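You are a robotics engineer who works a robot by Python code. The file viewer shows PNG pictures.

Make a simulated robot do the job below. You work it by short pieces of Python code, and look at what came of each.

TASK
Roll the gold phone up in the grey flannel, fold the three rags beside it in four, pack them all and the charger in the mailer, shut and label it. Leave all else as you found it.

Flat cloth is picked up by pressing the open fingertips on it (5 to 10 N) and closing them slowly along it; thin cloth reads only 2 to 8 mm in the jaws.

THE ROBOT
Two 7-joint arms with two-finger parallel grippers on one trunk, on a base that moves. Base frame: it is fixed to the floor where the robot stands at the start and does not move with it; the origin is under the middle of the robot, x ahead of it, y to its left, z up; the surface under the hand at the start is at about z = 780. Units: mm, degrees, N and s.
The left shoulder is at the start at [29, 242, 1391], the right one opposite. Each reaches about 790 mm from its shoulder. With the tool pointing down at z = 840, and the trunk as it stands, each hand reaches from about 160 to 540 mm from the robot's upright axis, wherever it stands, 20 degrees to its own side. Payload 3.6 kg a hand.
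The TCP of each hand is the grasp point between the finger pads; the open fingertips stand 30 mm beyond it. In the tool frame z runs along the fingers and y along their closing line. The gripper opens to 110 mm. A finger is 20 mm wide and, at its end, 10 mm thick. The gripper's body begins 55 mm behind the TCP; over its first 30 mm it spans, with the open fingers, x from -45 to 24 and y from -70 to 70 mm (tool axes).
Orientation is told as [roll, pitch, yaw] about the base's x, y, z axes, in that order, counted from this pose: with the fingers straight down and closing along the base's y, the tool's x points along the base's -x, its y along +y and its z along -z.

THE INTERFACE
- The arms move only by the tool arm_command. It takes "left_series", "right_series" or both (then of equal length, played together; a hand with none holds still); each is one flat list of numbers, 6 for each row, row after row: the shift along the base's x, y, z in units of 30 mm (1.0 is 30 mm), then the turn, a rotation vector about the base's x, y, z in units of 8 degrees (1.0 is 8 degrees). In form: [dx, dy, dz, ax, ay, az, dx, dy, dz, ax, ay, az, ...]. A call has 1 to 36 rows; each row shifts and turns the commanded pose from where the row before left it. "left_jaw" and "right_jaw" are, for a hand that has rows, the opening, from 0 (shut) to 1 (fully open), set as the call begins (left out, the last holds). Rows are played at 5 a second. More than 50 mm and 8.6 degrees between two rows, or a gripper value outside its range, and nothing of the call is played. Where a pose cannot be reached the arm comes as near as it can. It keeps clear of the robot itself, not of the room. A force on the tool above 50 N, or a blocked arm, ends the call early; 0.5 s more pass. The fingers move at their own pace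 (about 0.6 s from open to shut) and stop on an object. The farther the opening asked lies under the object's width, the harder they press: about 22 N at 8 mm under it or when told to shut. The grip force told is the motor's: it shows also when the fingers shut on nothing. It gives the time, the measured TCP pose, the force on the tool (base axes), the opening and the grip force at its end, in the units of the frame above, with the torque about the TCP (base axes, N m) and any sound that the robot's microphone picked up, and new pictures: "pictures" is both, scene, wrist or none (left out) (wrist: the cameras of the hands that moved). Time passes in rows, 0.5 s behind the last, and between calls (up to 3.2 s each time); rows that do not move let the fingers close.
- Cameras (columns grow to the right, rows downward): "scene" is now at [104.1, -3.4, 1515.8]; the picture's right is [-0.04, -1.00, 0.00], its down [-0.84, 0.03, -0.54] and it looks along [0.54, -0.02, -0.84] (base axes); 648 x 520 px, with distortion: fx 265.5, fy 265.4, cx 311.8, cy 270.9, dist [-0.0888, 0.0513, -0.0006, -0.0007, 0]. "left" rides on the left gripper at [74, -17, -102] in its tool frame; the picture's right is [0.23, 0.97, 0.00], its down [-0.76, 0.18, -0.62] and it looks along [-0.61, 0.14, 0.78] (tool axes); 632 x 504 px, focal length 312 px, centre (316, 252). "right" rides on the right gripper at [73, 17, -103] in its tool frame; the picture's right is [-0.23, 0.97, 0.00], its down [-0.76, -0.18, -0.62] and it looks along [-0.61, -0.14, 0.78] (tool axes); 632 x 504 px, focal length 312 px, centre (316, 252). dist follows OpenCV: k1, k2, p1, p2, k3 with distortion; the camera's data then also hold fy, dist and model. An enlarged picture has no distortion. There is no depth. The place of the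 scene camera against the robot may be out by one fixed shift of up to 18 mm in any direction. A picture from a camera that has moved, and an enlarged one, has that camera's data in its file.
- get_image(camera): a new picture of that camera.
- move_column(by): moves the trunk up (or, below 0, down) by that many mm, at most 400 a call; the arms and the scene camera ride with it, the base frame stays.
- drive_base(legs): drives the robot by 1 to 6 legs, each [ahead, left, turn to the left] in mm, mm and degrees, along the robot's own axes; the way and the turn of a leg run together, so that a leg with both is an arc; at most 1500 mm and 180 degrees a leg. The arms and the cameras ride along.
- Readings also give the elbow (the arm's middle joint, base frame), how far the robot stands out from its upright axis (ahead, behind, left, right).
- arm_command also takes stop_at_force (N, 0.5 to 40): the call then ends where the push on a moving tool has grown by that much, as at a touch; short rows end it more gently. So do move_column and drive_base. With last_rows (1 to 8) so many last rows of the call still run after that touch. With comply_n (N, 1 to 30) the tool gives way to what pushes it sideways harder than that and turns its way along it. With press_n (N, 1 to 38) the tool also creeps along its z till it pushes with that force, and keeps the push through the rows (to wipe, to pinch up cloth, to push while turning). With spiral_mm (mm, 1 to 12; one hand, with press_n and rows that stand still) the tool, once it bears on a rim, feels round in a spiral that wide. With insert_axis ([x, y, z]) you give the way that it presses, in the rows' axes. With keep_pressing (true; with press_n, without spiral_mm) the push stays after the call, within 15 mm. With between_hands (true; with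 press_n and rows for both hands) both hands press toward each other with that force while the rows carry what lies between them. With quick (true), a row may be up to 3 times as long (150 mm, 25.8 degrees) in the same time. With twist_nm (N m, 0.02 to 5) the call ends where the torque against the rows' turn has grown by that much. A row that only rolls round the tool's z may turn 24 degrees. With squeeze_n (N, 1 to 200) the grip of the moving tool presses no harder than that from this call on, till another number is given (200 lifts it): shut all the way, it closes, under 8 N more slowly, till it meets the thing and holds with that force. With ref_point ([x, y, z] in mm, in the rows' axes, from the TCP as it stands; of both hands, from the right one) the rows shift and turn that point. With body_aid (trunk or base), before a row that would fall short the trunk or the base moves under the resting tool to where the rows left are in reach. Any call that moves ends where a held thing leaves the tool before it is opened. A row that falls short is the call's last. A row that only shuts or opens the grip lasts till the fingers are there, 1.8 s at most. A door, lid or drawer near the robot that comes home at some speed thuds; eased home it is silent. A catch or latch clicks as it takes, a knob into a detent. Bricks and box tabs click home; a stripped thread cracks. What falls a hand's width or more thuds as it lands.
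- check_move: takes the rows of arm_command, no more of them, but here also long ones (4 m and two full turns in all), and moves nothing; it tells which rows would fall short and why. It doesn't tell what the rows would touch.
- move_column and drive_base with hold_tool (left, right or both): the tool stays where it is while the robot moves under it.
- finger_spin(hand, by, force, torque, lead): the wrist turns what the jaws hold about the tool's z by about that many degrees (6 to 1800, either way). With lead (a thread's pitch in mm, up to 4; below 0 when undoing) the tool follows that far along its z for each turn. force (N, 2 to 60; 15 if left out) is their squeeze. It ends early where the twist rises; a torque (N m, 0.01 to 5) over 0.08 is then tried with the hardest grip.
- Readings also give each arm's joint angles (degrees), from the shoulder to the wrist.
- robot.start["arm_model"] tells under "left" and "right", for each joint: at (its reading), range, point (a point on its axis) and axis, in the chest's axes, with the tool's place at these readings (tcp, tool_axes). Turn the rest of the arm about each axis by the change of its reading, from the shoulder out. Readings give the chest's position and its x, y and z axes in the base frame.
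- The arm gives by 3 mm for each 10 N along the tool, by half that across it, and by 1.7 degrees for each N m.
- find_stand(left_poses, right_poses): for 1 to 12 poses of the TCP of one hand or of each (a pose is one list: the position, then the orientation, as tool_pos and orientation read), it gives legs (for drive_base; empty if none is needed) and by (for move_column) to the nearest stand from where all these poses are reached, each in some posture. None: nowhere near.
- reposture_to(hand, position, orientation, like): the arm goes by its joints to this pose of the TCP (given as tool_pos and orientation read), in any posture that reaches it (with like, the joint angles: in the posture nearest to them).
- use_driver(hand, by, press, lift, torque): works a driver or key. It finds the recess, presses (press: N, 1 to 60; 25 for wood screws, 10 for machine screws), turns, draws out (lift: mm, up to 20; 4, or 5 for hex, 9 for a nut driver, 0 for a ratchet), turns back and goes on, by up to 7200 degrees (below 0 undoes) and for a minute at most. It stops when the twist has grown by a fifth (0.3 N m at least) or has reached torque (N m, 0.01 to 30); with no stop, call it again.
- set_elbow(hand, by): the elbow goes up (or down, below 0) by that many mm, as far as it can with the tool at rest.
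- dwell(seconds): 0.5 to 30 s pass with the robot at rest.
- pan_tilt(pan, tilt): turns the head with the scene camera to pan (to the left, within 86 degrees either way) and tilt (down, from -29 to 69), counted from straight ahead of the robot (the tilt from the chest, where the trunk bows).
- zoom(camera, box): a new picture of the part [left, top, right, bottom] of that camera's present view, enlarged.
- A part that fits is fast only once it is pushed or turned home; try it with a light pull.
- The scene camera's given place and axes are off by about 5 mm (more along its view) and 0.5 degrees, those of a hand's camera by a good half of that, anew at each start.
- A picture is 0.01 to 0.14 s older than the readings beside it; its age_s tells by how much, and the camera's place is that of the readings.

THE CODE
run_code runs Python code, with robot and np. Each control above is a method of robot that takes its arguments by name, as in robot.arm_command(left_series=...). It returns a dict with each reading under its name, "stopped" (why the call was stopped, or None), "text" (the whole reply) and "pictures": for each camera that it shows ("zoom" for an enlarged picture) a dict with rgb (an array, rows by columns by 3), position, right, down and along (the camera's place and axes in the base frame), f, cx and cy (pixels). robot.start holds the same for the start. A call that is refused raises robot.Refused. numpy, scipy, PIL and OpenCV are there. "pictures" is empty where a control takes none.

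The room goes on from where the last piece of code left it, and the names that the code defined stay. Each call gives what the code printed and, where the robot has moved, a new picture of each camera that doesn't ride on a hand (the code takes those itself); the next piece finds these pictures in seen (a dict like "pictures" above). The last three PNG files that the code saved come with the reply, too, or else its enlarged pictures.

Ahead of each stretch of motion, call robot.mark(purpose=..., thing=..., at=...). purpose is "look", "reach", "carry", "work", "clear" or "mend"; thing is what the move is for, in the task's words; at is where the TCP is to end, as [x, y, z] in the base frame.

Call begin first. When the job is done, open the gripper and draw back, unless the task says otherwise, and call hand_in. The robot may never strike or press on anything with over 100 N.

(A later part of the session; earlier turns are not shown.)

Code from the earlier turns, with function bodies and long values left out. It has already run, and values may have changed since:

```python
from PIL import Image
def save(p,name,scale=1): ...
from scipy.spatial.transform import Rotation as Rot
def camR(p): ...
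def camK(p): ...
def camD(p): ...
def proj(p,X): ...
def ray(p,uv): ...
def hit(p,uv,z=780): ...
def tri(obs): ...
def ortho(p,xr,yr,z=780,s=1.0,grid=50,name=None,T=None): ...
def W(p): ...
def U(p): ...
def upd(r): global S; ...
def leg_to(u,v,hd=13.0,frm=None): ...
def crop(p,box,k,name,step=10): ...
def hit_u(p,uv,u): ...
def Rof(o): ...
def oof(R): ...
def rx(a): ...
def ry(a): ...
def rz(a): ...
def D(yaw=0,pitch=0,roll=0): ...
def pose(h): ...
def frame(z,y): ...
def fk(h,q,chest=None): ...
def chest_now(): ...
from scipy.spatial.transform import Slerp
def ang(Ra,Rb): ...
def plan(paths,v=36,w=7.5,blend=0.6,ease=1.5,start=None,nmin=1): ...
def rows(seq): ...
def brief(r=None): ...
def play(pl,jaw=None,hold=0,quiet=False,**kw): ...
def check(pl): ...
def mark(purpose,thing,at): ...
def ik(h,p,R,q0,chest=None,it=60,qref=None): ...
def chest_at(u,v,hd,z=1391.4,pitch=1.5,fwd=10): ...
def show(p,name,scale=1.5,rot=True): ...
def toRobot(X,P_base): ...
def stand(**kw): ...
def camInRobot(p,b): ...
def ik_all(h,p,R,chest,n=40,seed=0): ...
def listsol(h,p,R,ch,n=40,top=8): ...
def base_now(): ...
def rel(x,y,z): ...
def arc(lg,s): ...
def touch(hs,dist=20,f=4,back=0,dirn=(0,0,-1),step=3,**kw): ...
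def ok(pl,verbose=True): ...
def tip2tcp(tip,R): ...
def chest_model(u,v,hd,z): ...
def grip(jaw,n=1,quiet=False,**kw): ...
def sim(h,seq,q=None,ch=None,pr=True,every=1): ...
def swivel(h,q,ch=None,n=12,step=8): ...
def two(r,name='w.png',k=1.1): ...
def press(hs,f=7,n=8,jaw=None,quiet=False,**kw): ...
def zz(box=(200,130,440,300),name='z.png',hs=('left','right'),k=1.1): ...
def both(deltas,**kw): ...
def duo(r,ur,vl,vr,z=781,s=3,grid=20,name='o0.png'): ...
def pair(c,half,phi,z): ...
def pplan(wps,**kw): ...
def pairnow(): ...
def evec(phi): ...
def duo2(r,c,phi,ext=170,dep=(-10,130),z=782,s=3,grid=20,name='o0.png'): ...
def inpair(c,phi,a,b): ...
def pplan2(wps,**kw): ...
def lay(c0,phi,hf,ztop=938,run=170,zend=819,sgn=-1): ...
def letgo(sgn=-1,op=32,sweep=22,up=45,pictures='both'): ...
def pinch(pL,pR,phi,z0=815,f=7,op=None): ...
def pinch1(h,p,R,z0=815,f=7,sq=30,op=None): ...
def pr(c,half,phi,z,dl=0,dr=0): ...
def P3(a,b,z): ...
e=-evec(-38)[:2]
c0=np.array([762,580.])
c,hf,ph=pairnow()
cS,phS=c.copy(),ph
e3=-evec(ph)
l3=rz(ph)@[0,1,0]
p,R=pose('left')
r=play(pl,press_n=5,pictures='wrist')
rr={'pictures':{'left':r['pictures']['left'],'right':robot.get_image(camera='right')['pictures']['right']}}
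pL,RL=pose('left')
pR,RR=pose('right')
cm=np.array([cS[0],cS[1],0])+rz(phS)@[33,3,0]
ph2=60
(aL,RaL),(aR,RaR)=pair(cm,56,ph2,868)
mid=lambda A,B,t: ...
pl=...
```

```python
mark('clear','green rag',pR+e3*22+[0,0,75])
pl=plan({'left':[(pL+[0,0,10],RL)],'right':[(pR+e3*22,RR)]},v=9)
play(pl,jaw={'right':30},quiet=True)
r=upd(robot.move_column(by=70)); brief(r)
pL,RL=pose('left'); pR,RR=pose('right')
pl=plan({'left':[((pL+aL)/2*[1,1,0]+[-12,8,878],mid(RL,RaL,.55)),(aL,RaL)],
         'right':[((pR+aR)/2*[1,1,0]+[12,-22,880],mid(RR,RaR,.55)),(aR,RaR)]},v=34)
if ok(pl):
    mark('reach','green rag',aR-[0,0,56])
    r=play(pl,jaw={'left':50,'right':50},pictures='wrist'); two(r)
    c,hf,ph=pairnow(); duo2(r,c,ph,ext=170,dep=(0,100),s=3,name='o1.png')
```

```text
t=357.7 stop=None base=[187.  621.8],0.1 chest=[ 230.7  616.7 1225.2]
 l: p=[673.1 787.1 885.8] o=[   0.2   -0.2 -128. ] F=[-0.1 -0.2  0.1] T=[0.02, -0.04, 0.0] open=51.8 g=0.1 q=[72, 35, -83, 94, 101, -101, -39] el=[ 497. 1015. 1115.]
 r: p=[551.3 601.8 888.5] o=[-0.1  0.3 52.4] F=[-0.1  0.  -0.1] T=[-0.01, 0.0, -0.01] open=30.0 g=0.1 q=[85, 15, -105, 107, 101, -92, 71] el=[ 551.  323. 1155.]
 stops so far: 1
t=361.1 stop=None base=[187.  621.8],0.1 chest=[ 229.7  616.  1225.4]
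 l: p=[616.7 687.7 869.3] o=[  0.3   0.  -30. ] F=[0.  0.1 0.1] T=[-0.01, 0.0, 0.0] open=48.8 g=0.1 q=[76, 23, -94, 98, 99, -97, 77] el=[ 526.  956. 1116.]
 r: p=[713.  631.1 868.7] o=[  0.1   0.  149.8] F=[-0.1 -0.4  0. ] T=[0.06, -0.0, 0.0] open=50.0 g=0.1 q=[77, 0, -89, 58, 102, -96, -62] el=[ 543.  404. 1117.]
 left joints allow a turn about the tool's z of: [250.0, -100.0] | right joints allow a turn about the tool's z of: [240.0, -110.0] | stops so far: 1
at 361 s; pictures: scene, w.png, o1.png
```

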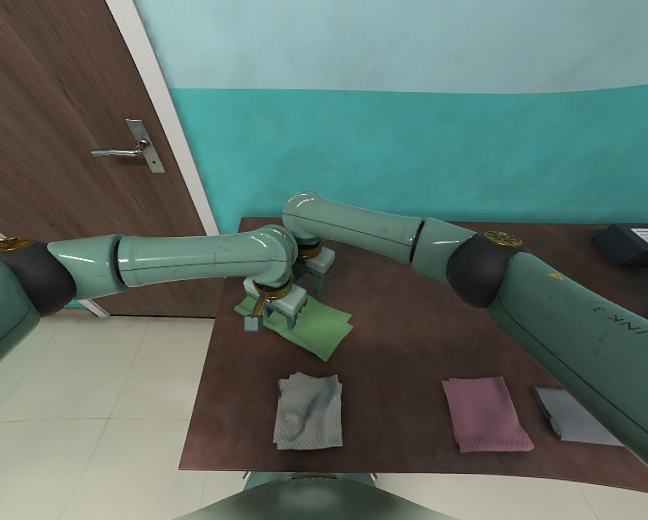

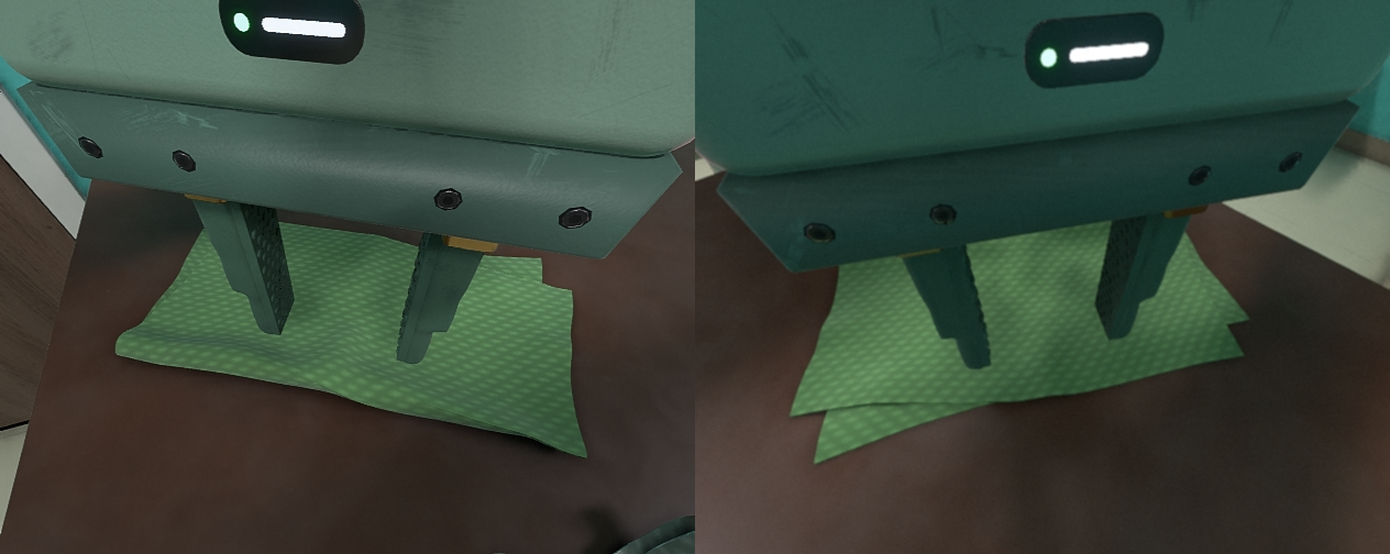

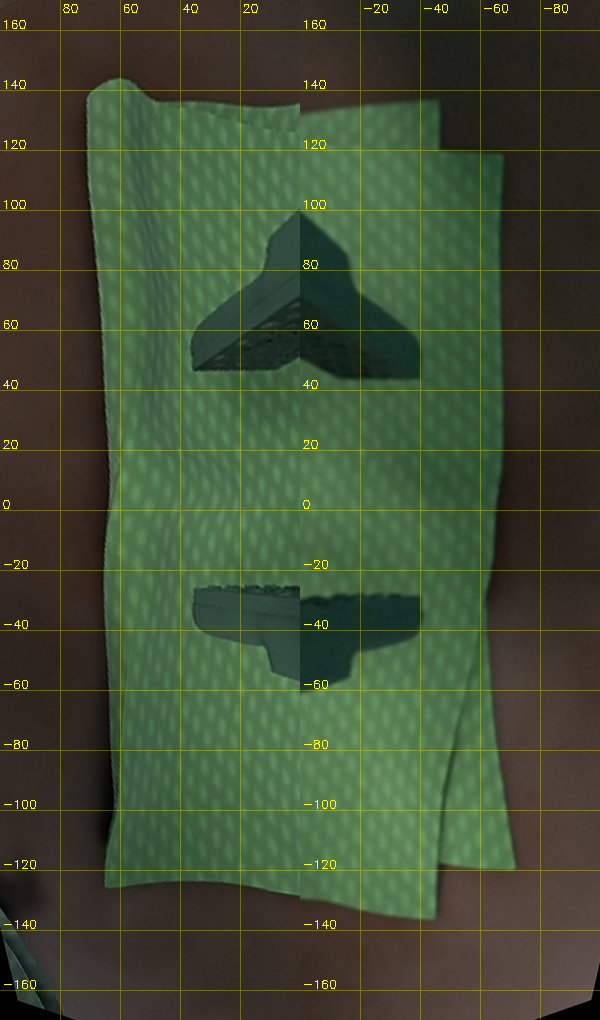

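```python
pLx=inpair(c,ph,5,57); pRx=inpair(c,ph,0,-49.5)
phx=np.degrees(np.arctan2(-(pLx-pRx)[0],(pLx-pRx)[1])); print(phx)
r=pinch(pLx,pRx,60,f=9)
r=grip({'left':0,'right':0},n=3,pictures='wrist'); two(r); zz((230,60,410,230))
```

```text
56.86624023959329
t=365.6 stop=None base=[187.  621.8],0.1 chest=[ 228.2  616.2 1225.4]
 l: p=[618.3 691.8 810.6] o=[ -0.5  -0.2 -30.1] F=[ 2.  -0.9  7. ] T=[-0.02, 0.0, 0.0] open=7.4 g=20.7 q=[69, 22, -94, 91, 90, -90, 69] el=[ 512.  950. 1082.]
 r: p=[707.6 634.7 813.1] o=[ -0.2   0.  149.9] F=[-1.7 -0.8  9. ] T=[-0.05, 0.05, -0.01] open=9.6 g=21.8 q=[71, -4, -89, 49, 95, -89, -69] el=[ 528.  424. 1088.]
 left_mean force: [1.36, -0.29, 8.26] | right_mean force: [-0.73, -0.13, 8.42] | left joints allow a turn about the tool's z of: [240.0, -100.0] | right joints allow a turn about the tool's z of: [240.0, -100.0] | stops so far: 1
t=366.3 stop=None base=[187.  621.8],0.1 chest=[ 228.3  616.1 1225.4]
 l: p=[618.4 691.8 810.6] o=[ -0.5  -0.2 -30.1] F=[ 1.7 -0.6  7.4] T=[-0.01, 0.0, 0.0] open=7.4 g=20.4 q=[69, 22, -94, 91, 90, -90, 69] el=[ 512.  950. 1082.]
 r: p=[707.6 634.8 813.1] o=[ -0.2   0.1 149.9] F=[-2.1 -1.1  9.9] T=[-0.06, 0.06, -0.01] open=9.6 g=22.0 q=[71, -4, -90, 49, 95, -89, -69] el=[ 528.  424. 1088.]
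 left_mean force: [1.76, -0.17, 7.48] | right_mean force: [-1.77, -1.42, 9.96] | left joints allow a turn about the tool's z of: [240.0, -100.0] | right joints allow a turn about the tool's z of: [240.0, -100.0] | stops so far: 1
at 366 s; pictures: scene, w.png, z.png
```

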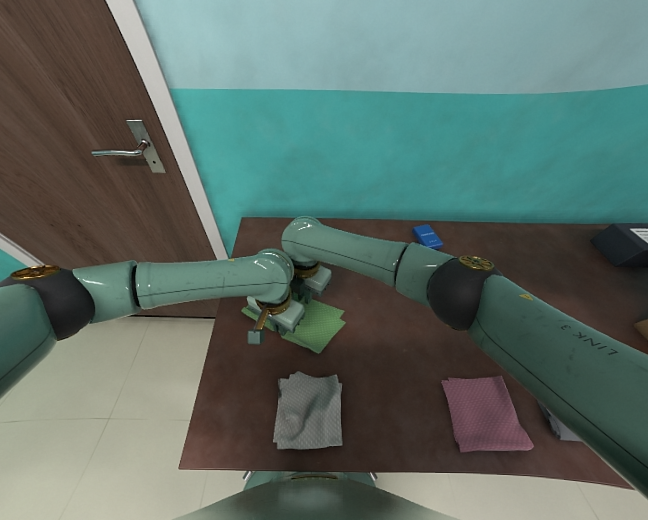

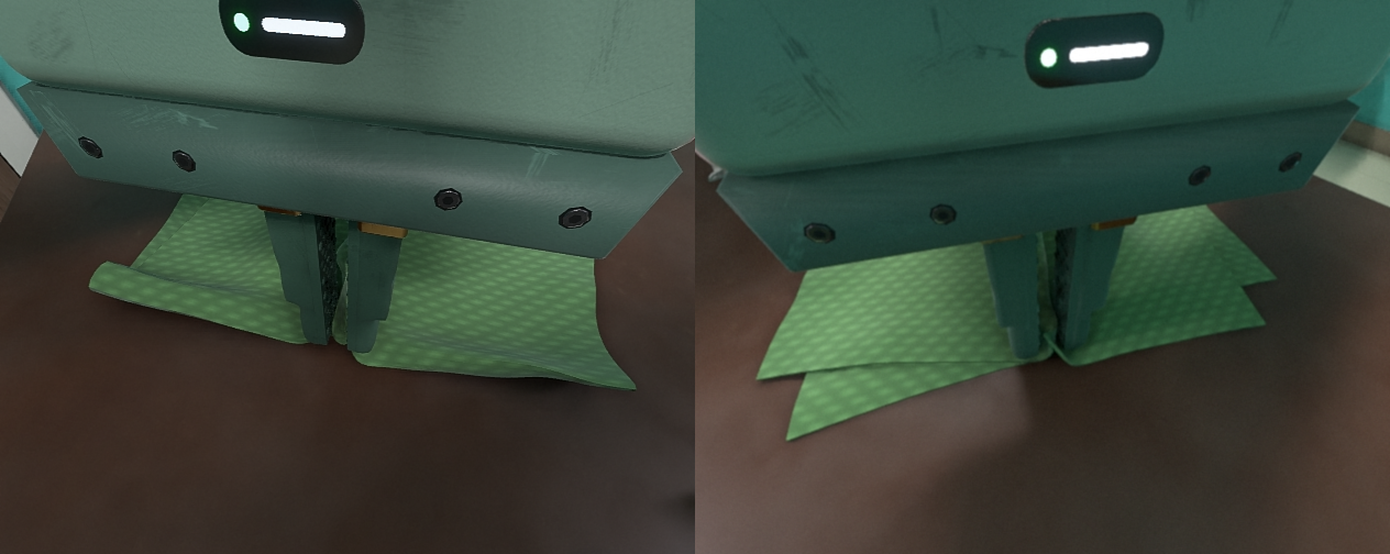

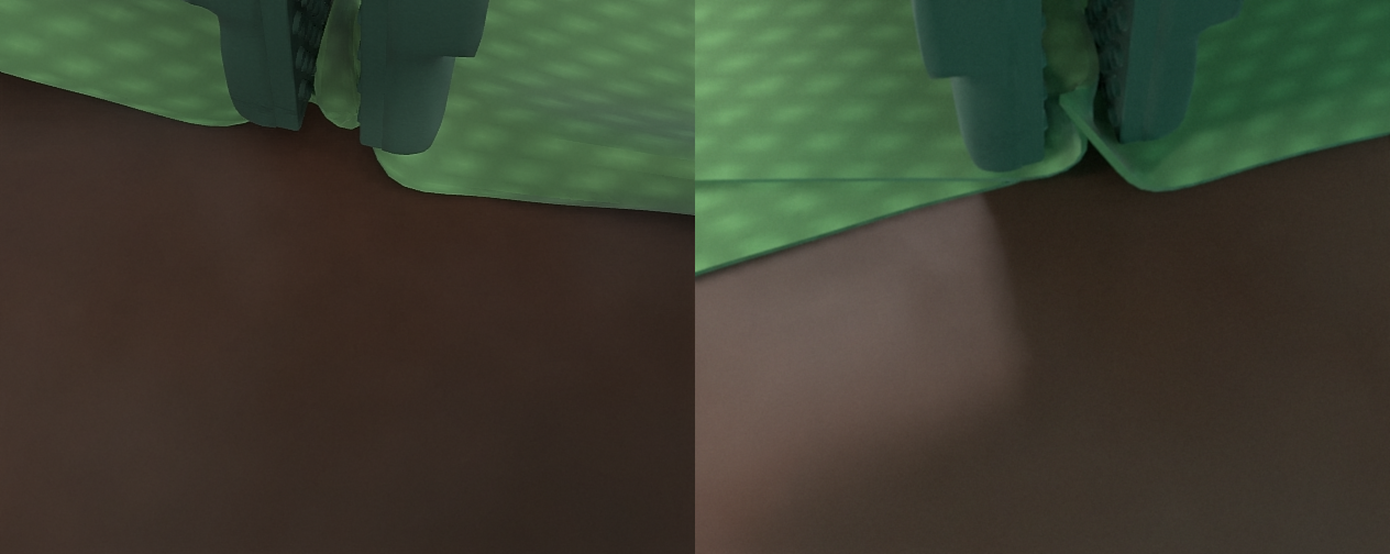

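```python
duo2(r,c,ph,ext=150,dep=(20,100),s=3,name='o1.png')
```

```text
at 366 s; pictures: o1.png
```

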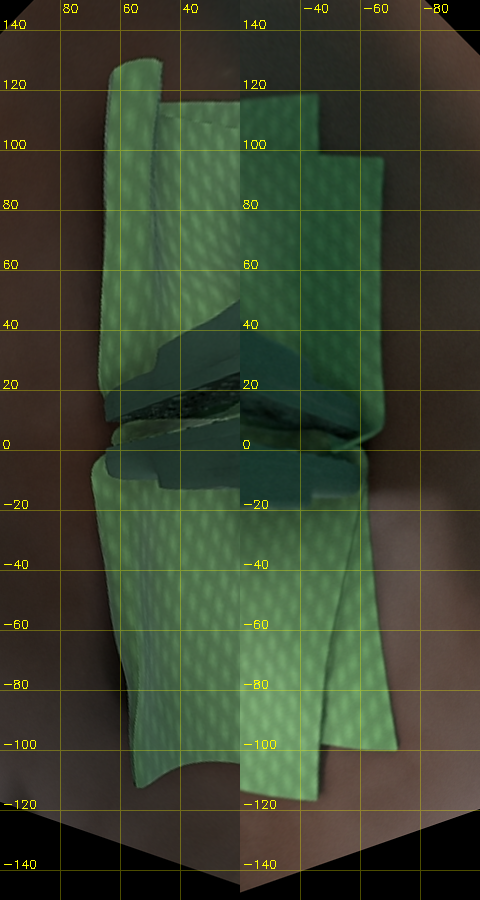

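```python
r=grip({'left':0,'right':0},n=4,squeeze_n=50,pictures='wrist'); zz((230,60,410,230))
```

```text
t=367.2 stop=None base=[187.  621.8],0.1 chest=[ 228.3  616.2 1225.4]
 l: p=[618.4 691.8 810.6] o=[ -0.5  -0.2 -30.1] F=[ 1.6 -0.6  7.4] T=[-0.02, -0.01, 0.0] open=7.4 g=20.1 q=[69, 22, -94, 91, 90, -90, 69] el=[ 512.  950. 1082.]
 r: p=[707.6 634.8 813.1] o=[ -0.2   0.  149.9] F=[-2.2 -1.   9.7] T=[-0.05, 0.06, -0.01] open=9.6 g=21.9 q=[71, -4, -90, 49, 95, -89, -69] el=[ 528.  424. 1088.]
 left_mean force: [1.75, -0.19, 7.37] | right_mean force: [-1.86, -1.45, 9.89] | left joints allow a turn about the tool's z of: [240.0, -100.0] | right joints allow a turn about the tool's z of: [240.0, -100.0] | stops so far: 1
at 367 s; pictures: scene, z.png
```

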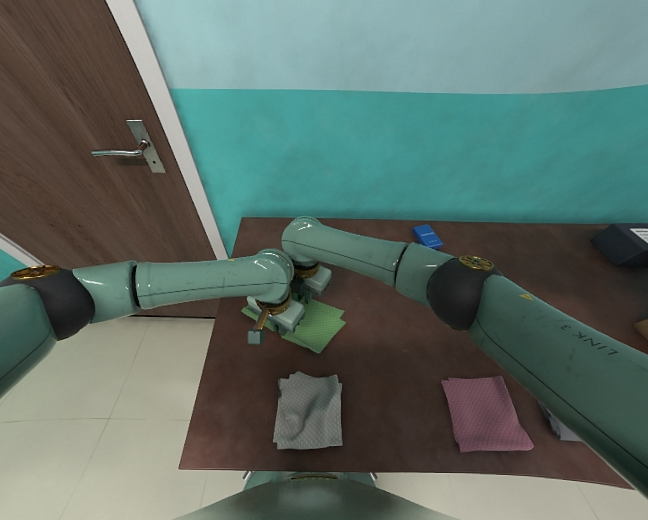

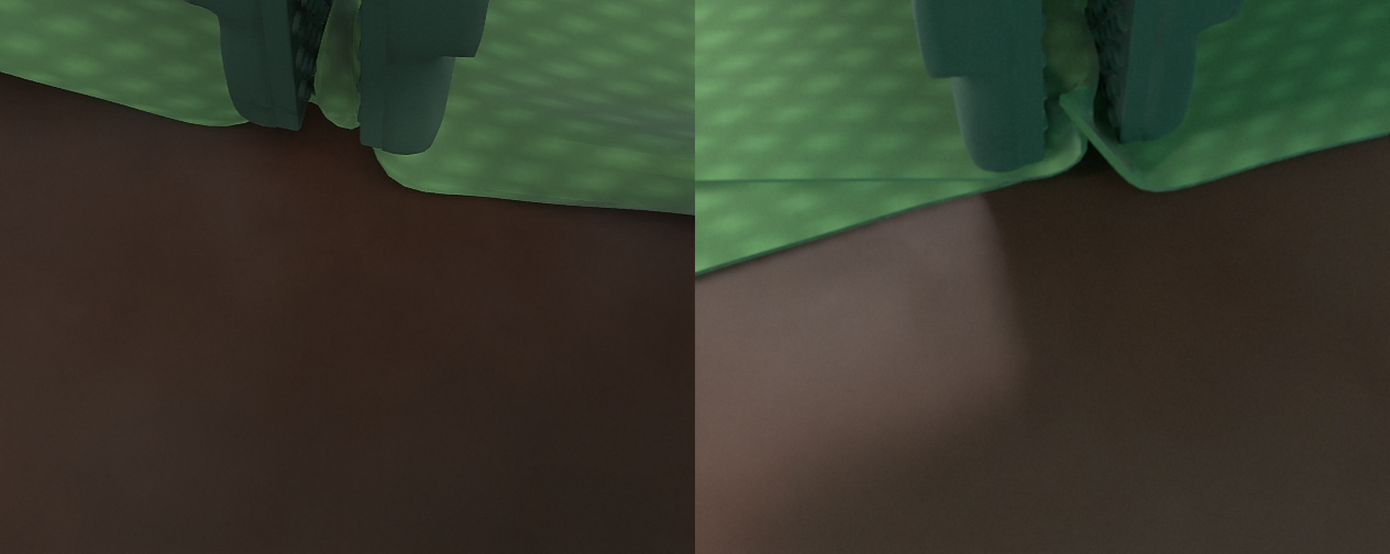

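```python
mark('mend','green rag',pose('right')[0])
press(['right'],7,2,jaw=48,quiet=True)
p,R=pose('right'); a3=evec(ph)
pl=plan({'right':[(p+[0,0,9],R)]},v=12); play(pl,quiet=True)
pl=plan({'right':[(p+[0,0,9]-a3*6,R),(p+[0,0,2]-a3*6,R)]},v=5,blend=0.2); play(pl,jaw={'right':40},quiet=True)
press(['right'],8,3,quiet=True)
r=press(['right'],8,3,jaw=0,squeeze_n=22,pictures='wrist')
zz((230,60,410,230)); two(r)
```

```text
t=372.9 stop=None base=[187.  621.8],0.1 chest=[ 228.5  616.3 1225.3]
 l: p=[618.4 691.9 810.5] o=[ -0.5  -0.2 -30.1] F=[ 1.2 -0.7  7.8] T=[-0.01, 0.02, 0.0] open=7.4 g=20.3 q=[69, 22, -94, 91, 90, -90, 69] el=[ 512.  950. 1082.]
 r: p=[705.  631.2 813.2] o=[ -0.5  -0.3 149.8] F=[-1.  -0.3  7.9] T=[-0.0, 0.04, 0.0] open=9.2 g=21.7 q=[70, -2, -89, 51, 94, -89, -68] el=[ 528.  416. 1086.]
 left_mean force: [1.35, -0.11, 7.64] | right_mean force: [-0.42, -1.0, 8.1] | right joints allow a turn about the tool's z of: [240.0, -100.0] | stops so far: 1
at 373 s; pictures: scene, z.png, w.png
```

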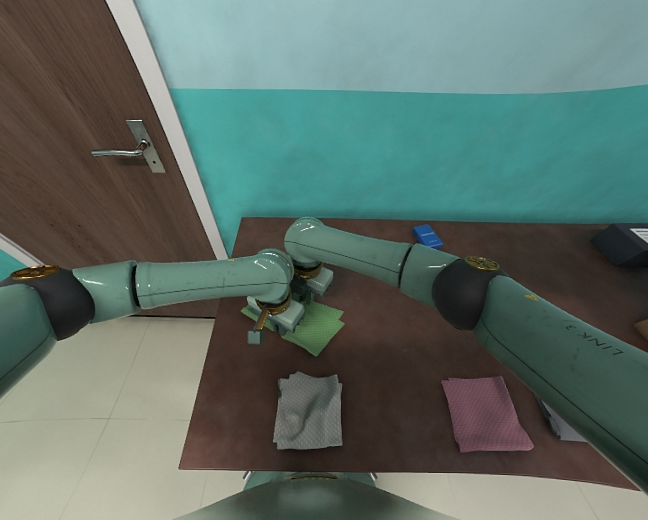

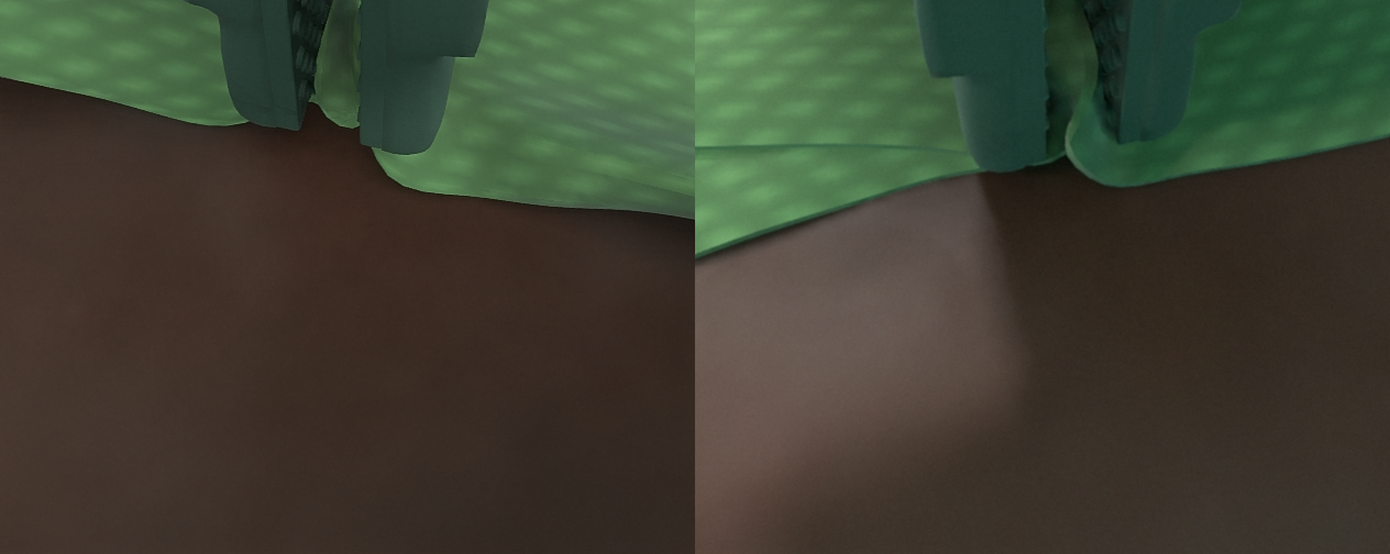

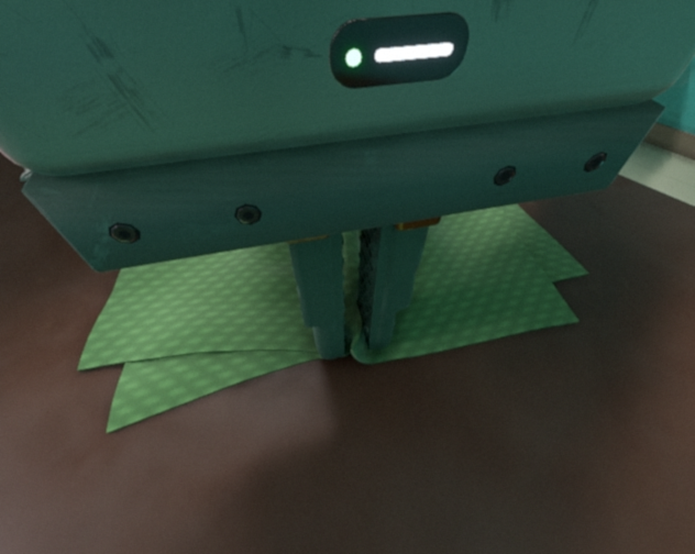

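```python
pL,RL=pose('left'); pR,RR=pose('right')
pl=plan({'left':[(pL*[1,1,0]+[0,0,934],RL)],'right':[(pR*[1,1,0]+[0,0,938],RR)]},v=18)
if ok(pl):
    mark('work','green rag',pR*[1,1,0]+[0,0,938])
    r=play(pl,jaw={'left':0,'right':0},pictures='wrist'); two(r)
```

```text
t=375.1 stop=None base=[187.  621.8],0.1 chest=[ 229.7  616.3 1225.4]
 l: p=[618.3 692.1 930.2] o=[ -0.5   0.1 -29.9] F=[ 0.4 -0.5 -0.4] T=[0.03, -0.01, -0.01] open=3.0 g=10.3 q=[83, 26, -93, 103, 108, -102, 80] el=[ 533.  968. 1155.]
 r: p=[705.  630.1 933.9] o=[ -0.5  -0.4 149.8] F=[-0.3  0.3 -0.1] T=[-0.01, 0.01, 0.0] open=8.5 g=22.5 q=[82, 4, -86, 68, 108, -105, -53] el=[ 553.  382. 1145.]
 left joints allow a turn about the tool's z of: [260.0, -100.0] | right joints allow a turn about the tool's z of: [250.0, -120.0] | stops so far: 1
at 375 s; pictures: scene, w.png
```

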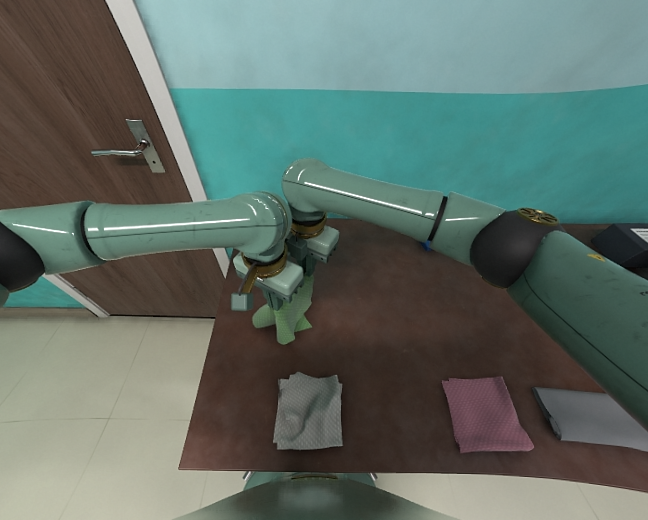

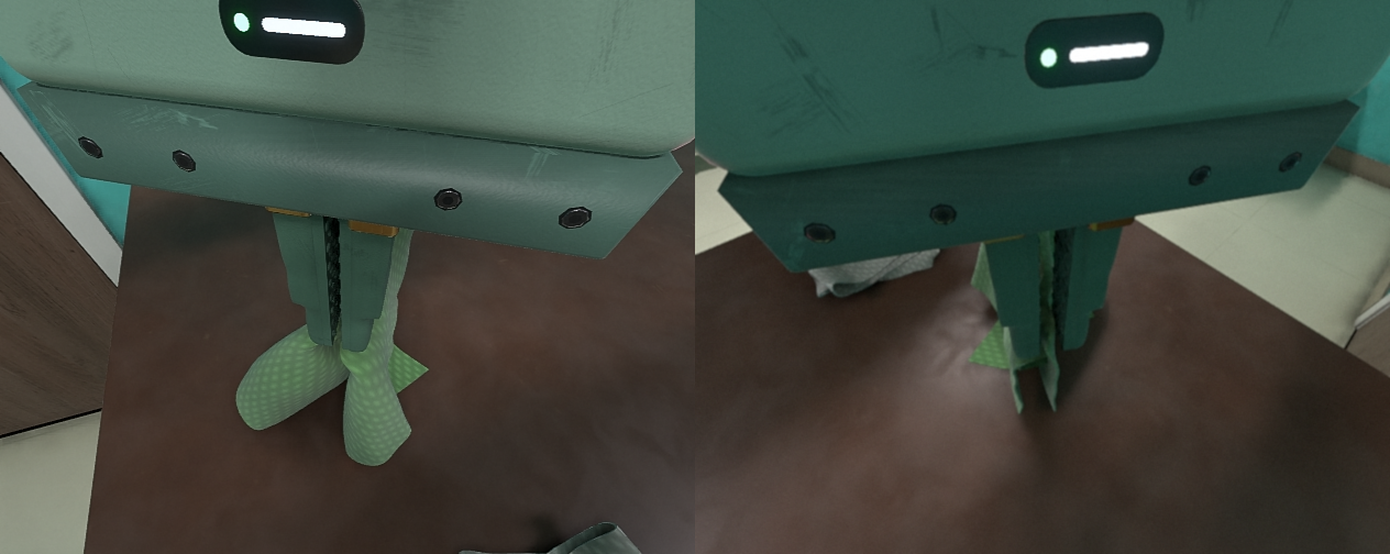

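```python
pL,RL=pose('left'); pR,RR=pose('right')
pl=plan({'left':[(pL+[0,4,10],D(-40)),([660,690,944],D(-70)),([680,680,944],D(-90))],'right':[([728,585,932],D(132)),([715,490,922],D(100)),([700,385,885],D(90))]},v=22)
if ok(pl):
    mark('mend','green rag',(700,385,885))
    r=play(pl,jaw={'left':44,'right':0},pictures='wrist'); two(r)
    zs=robot.zoom(camera='scene',box=[270,240,450,385])['pictures']['zoom']
    Image.fromarray(zs['rgb'].astype(np.uint8)).resize((1100,880)).save('z2.png')
    a=ortho(r['pictures']['left'],(560,830),(540,680),z=782,s=3,grid=20,T=W); b_=ortho(zs,(560,830),(380,680),z=782,s=3,grid=20,T=W)
    Image.fromarray(np.hstack([a,b_])).save('o0.png')
```

```text
t=378.8 stop=None base=[187.  621.8],0.1 chest=[ 229.7  616.1 1225.5]
 l: p=[679.7 680.1 943.8] o=[ -0.1   0.1 -90.3] F=[ 0.1 -0.1  0. ] T=[0.01, 0.01, 0.0] open=43.7 g=0.1 q=[81, 19, -84, 87, 110, -109, 12] el=[ 541.  934. 1142.]
 r: p=[699.9 385.4 884.7] o=[ 0.1  0.1 90.4] F=[0.3 0.3 0. ] T=[-0.03, 0.06, 0.01] open=3.0 g=10.2 q=[78, 40, -90, 87, 104, -93, -14] el=[ 493.  195. 1143.]
 left joints allow a turn about the tool's z of: [190.0, -190.0] | right joints allow a turn about the tool's z of: [190.0, -160.0] | stops so far: 1
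at 379 s; pictures: scene, w.png, z2.png, o0.png
```

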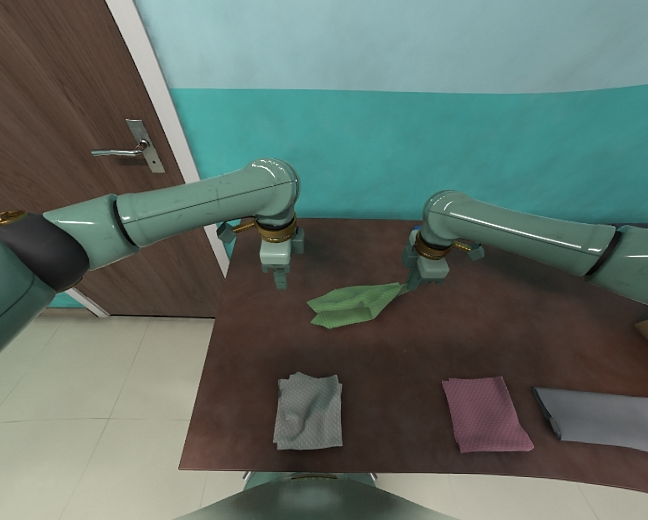

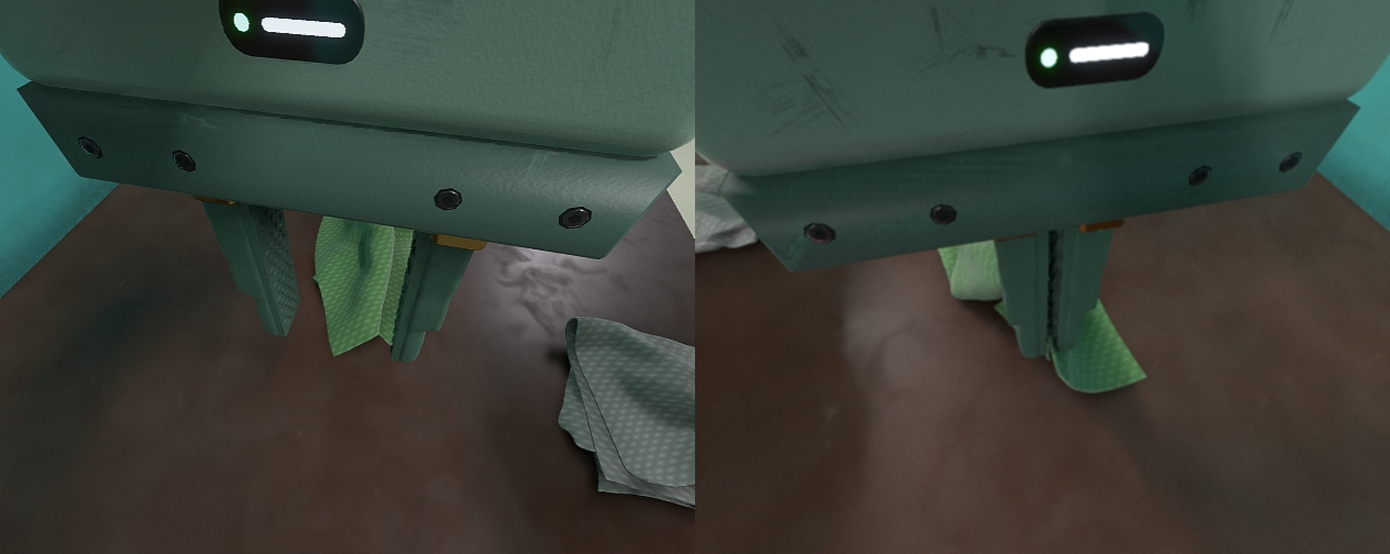

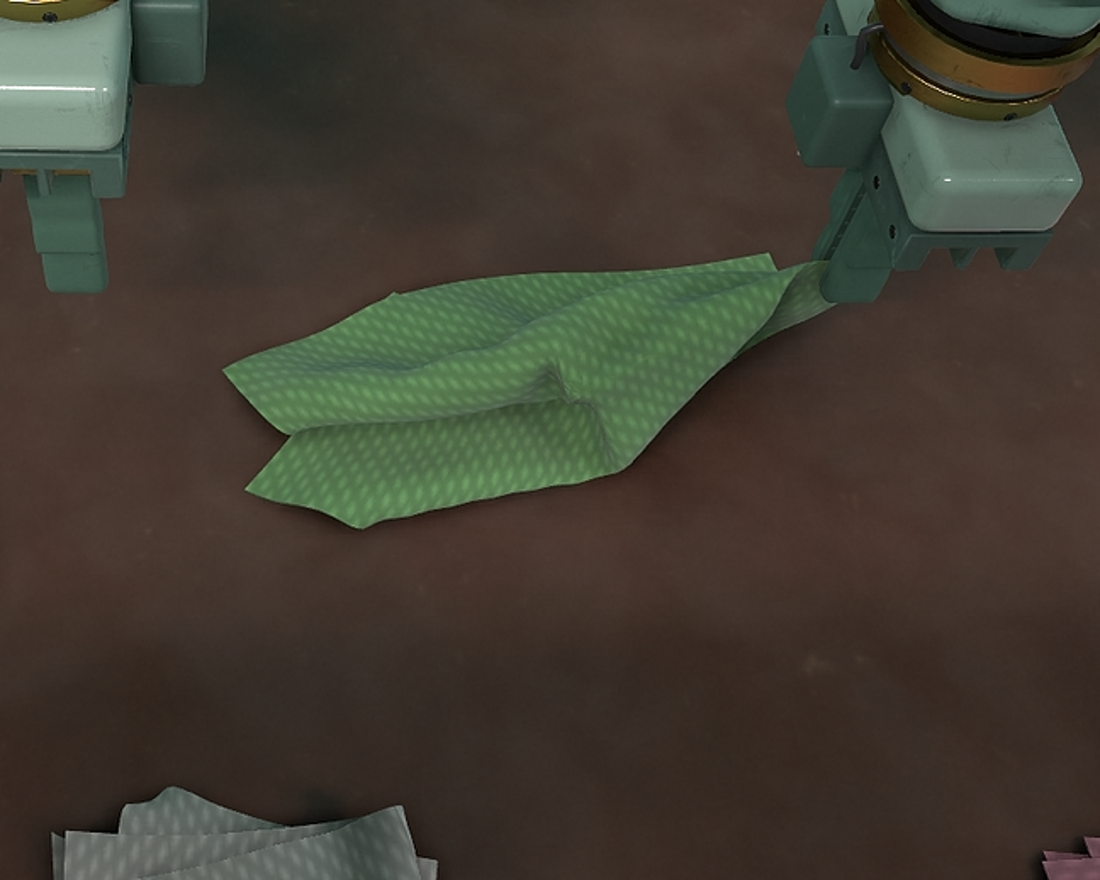

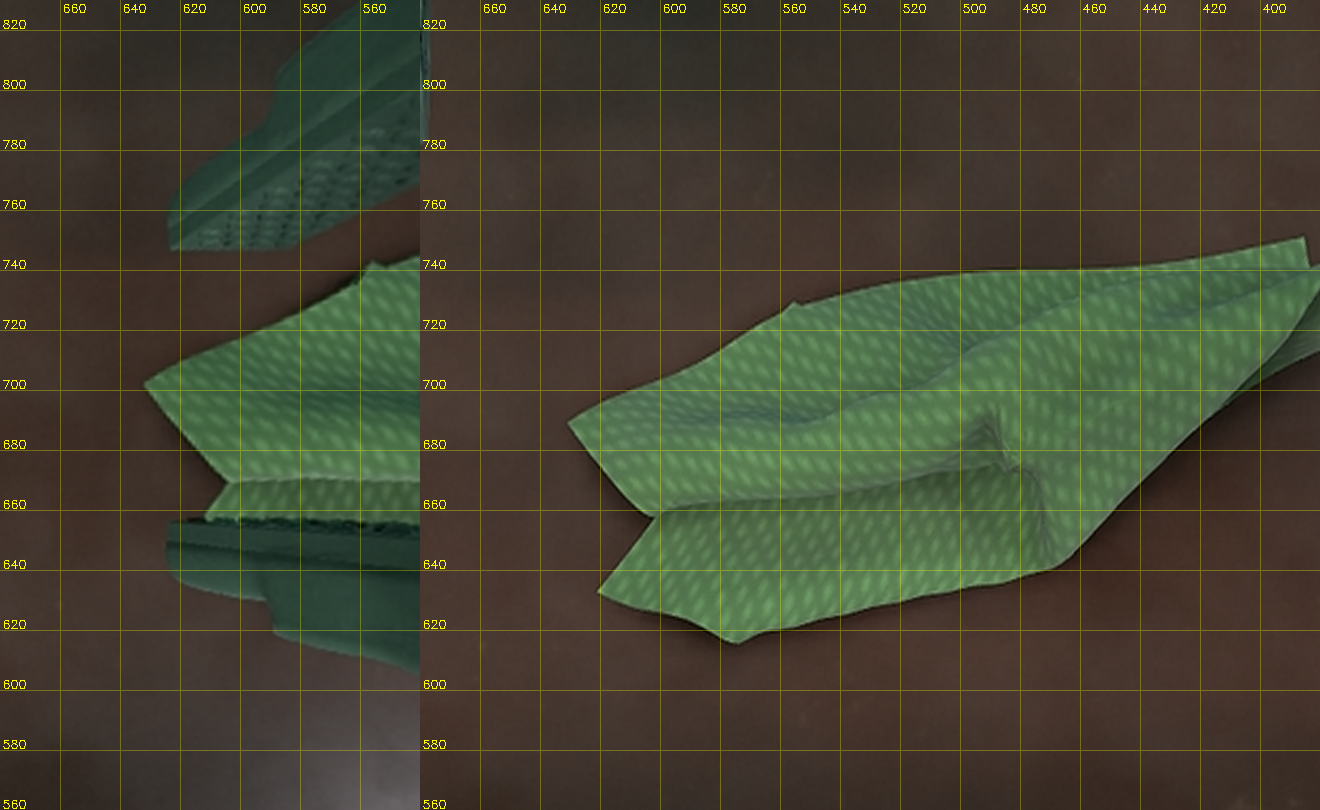

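```python
pl=plan({'left':[([690,625,875],D(-70))],'right':[([660,380,822],D(90))]},v=22)
assert ok(pl)
play(pl,jaw={'left':32,'right':0},quiet=True)
pl=plan({'left':[([691,620,868],D(-68)),([693,612,858],D(-64)),([694,607,850],D(-63))],'right':[([655,380,826],D(90)),([662,382,858],D(91)),([738,402,852],D(96))]},v=[4,18,28],blend=0.4)
assert ok(pl)
r=play(pl,jaw={'left':32,'right':32},pictures='wrist'); two(r)
duo(r,(640,800),(560,660),(350,450),s=4)
```

```text
t=382.8 stop=None base=[187.  621.8],0.1 chest=[ 229.7  616.2 1225.5]
 l: p=[694.6 607.2 850.5] o=[ -0.2  -0.1 -62.8] F=[-0.  -0.1  0.1] T=[0.0, 0.01, -0.01] open=31.8 g=0.1 q=[73, 2, -87, 63, 97, -97, 28] el=[ 535.  843. 1098.]
 r: p=[738.2 401.8 852.1] o=[ 0.1 -0.2 96. ] F=[-0.2 -0.1 -0.2] T=[0.01, -0.01, 0.02] open=31.8 g=0.0 q=[75, 31, -87, 71, 102, -90, -28] el=[ 512.  238. 1120.]
 left joints allow a turn about the tool's z of: [200.0, -140.0] | right joints allow a turn about the tool's z of: [200.0, -140.0] | stops so far: 1
at 383 s; pictures: scene, w.png, o0.png
```

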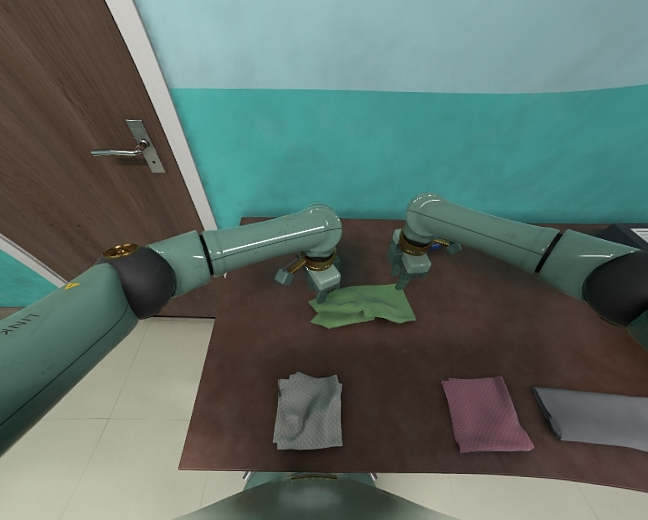

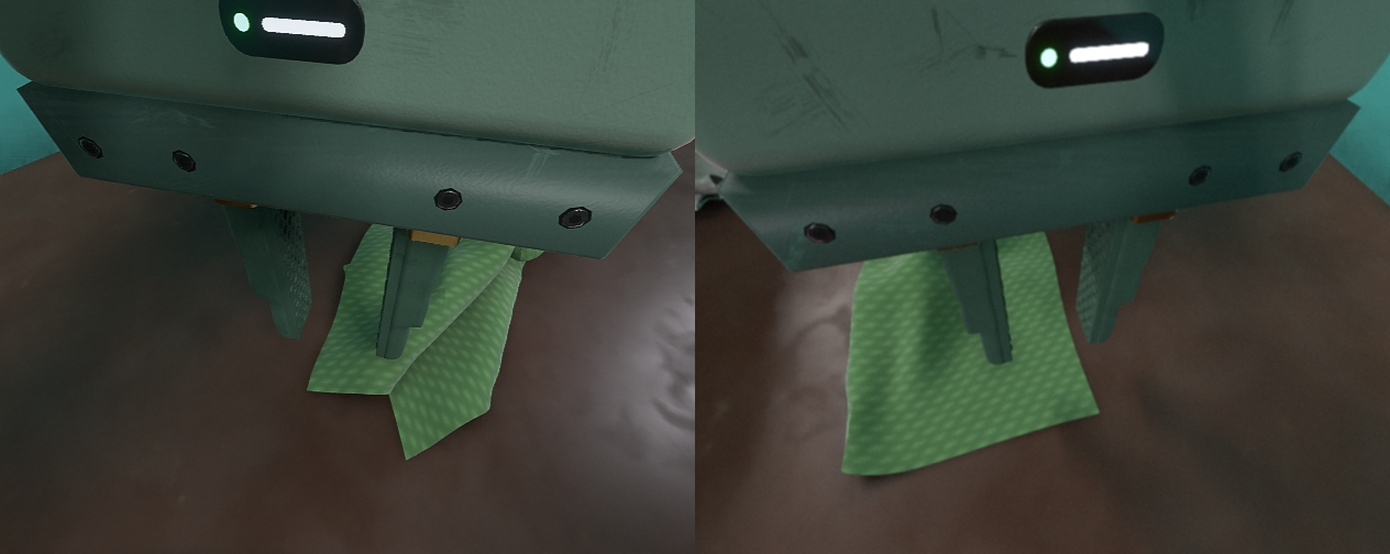

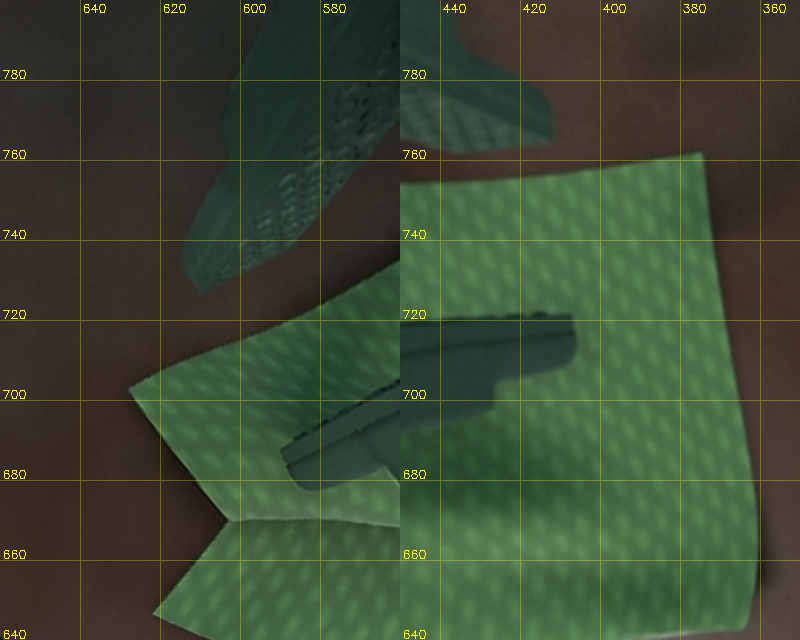

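```python
pl=plan({'left':[([693.5,606,815],D(-66))],'right':[([742,388.5,816],D(96))]},v=20)
assert ok(pl)
play(pl,jaw={'left':29,'right':30},quiet=True); press(['left','right'],7,4,quiet=True)
r=press(['left','right'],7,4,jaw=0,squeeze_n=22,pictures='wrist'); zz((210,50,430,240))
```

```text
t=390.8 stop=None base=[187.  621.8],0.1 chest=[ 228.7  616.4 1225.3]
 l: p=[691.9 605.5 811.7] o=[  0.   -0.5 -66.2] F=[-0.2 -0.9  7.3] T=[-0.08, 0.07, 0.0] open=0.0 g=3.1 q=[69, 0, -87, 57, 92, -92, 20] el=[ 524.  831. 1078.]
 r: p=[741.4 389.6 812.8] o=[-0.5  0.  96. ] F=[0.7 0.5 7. ] T=[0.05, 0.03, 0.0] open=2.2 g=5.6 q=[72, 30, -88, 65, 98, -84, -34] el=[ 510.  247. 1103.]
 left_mean force: [-0.14, -1.0, 7.0] | right_mean force: [0.63, 0.76, 7.0] | left joints allow a turn about the tool's z of: [190.0, -150.0] | right joints allow a turn about the tool's z of: [210.0, -130.0] | stops so far: 1
at 391 s; pictures: scene, z.png
```

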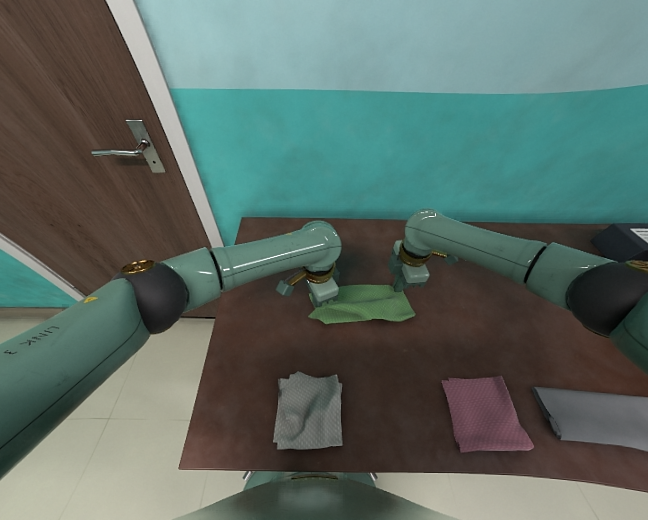

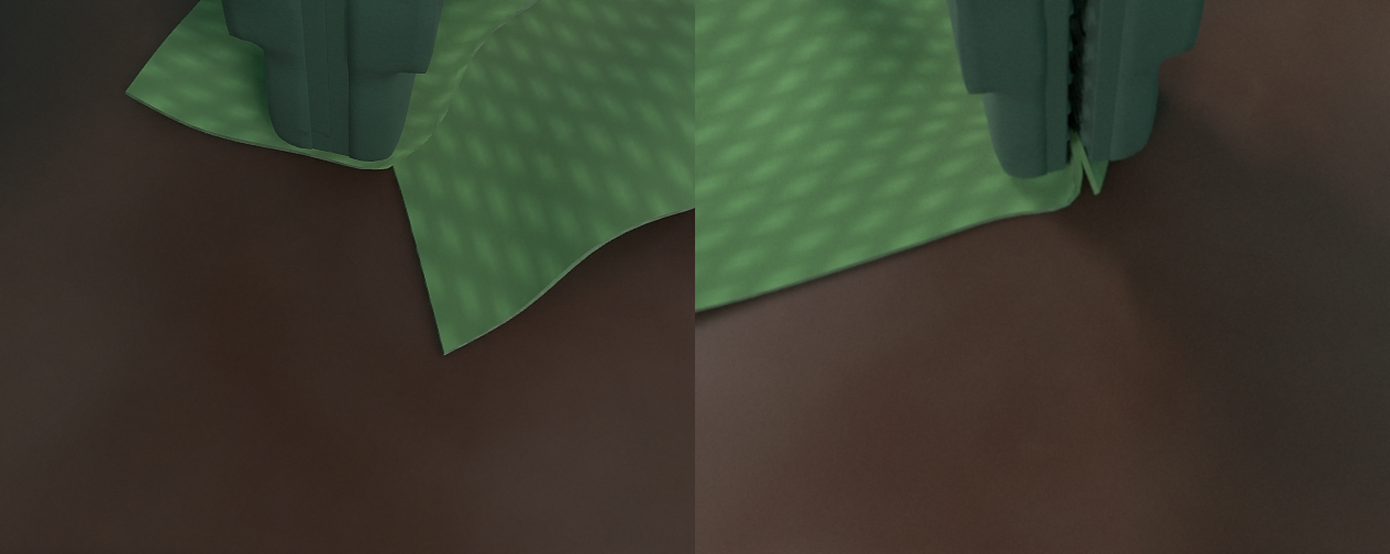

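```python
ortho(r['pictures']['left'],(620,780),(540,670),z=782,s=5,grid=10,T=W,name='o0.png'); two(r)
```

```text
at 391 s; pictures: o0.png, w.png
```

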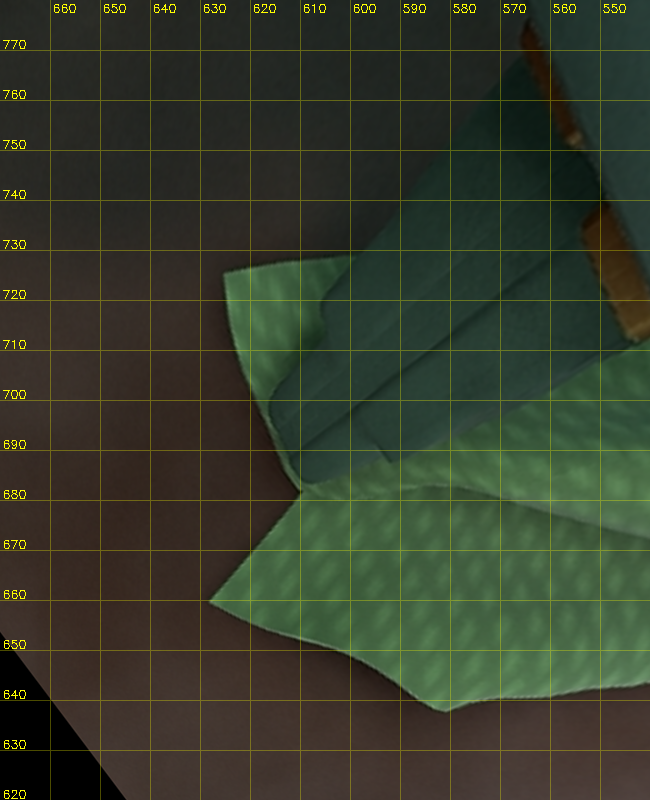

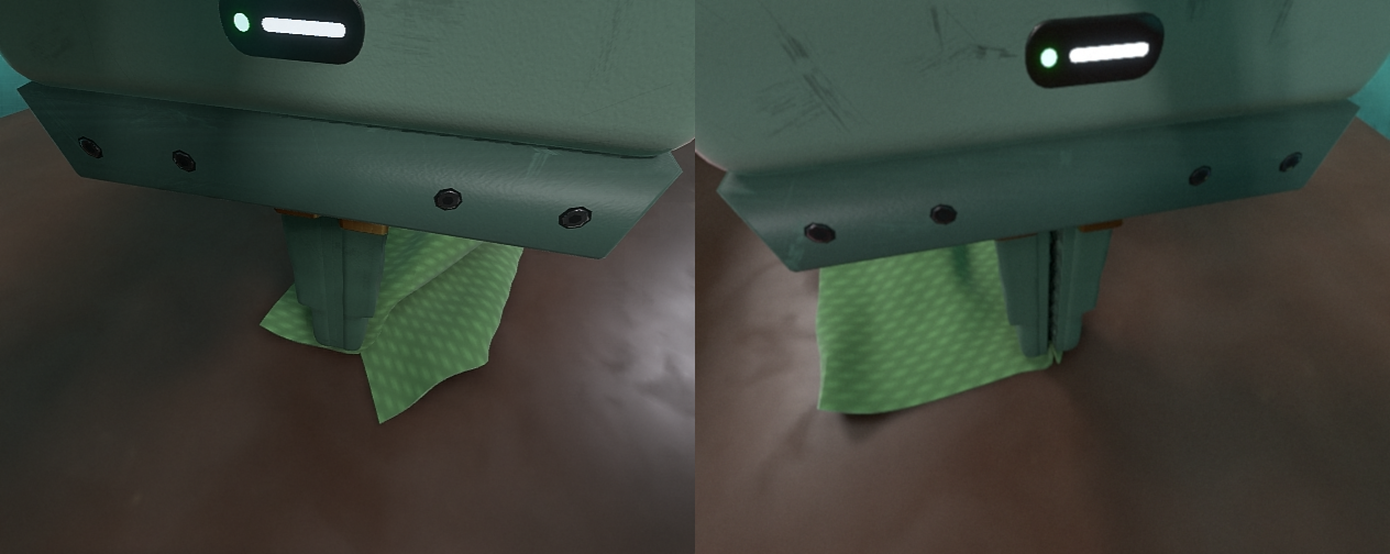

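```python
R=D(-76)
pl=plan({'left':[([695,606,822],D(-68)),([715,610,822],R),([716,610,813],R)]},v=12,blend=0.3)
play(pl,jaw={'left':0},quiet=True); press(['left'],6,3,quiet=True)
p,_=pose('left')
pl=plan({'left':[(p+[52,2,0],R)]},v=13); assert ok(pl)
play(pl,press_n=6,quiet=True)
p,_=pose('left')
pl=plan({'left':[(p+[0,0,12],R),([752,608,836],D(-82))]},v=14)
r=play(pl,jaw={'left':32},pictures='wrist')
ortho(r['pictures']['left'],(660,820),(540,670),z=782,s=5,grid=10,T=W,name='o0.png'); two(r)
```

```text
left hand would fall short: row 4, 5 (row 4: the arm is stretched; short by 4.0 mm and 0.0 degrees; the last pose is in reach with the trunk moved by -100.0 mm; with body_aid the robot looks for a place from which the rows are in reach)
Traceback (most recent call last):
  File "code135", line 5, in <module>
    pl=plan({'left':[(p+[52,2,0],R)]},v=13); assert ok(pl)
                                                    ~~^^^^
AssertionError
at 394 s; pictures: scene
```

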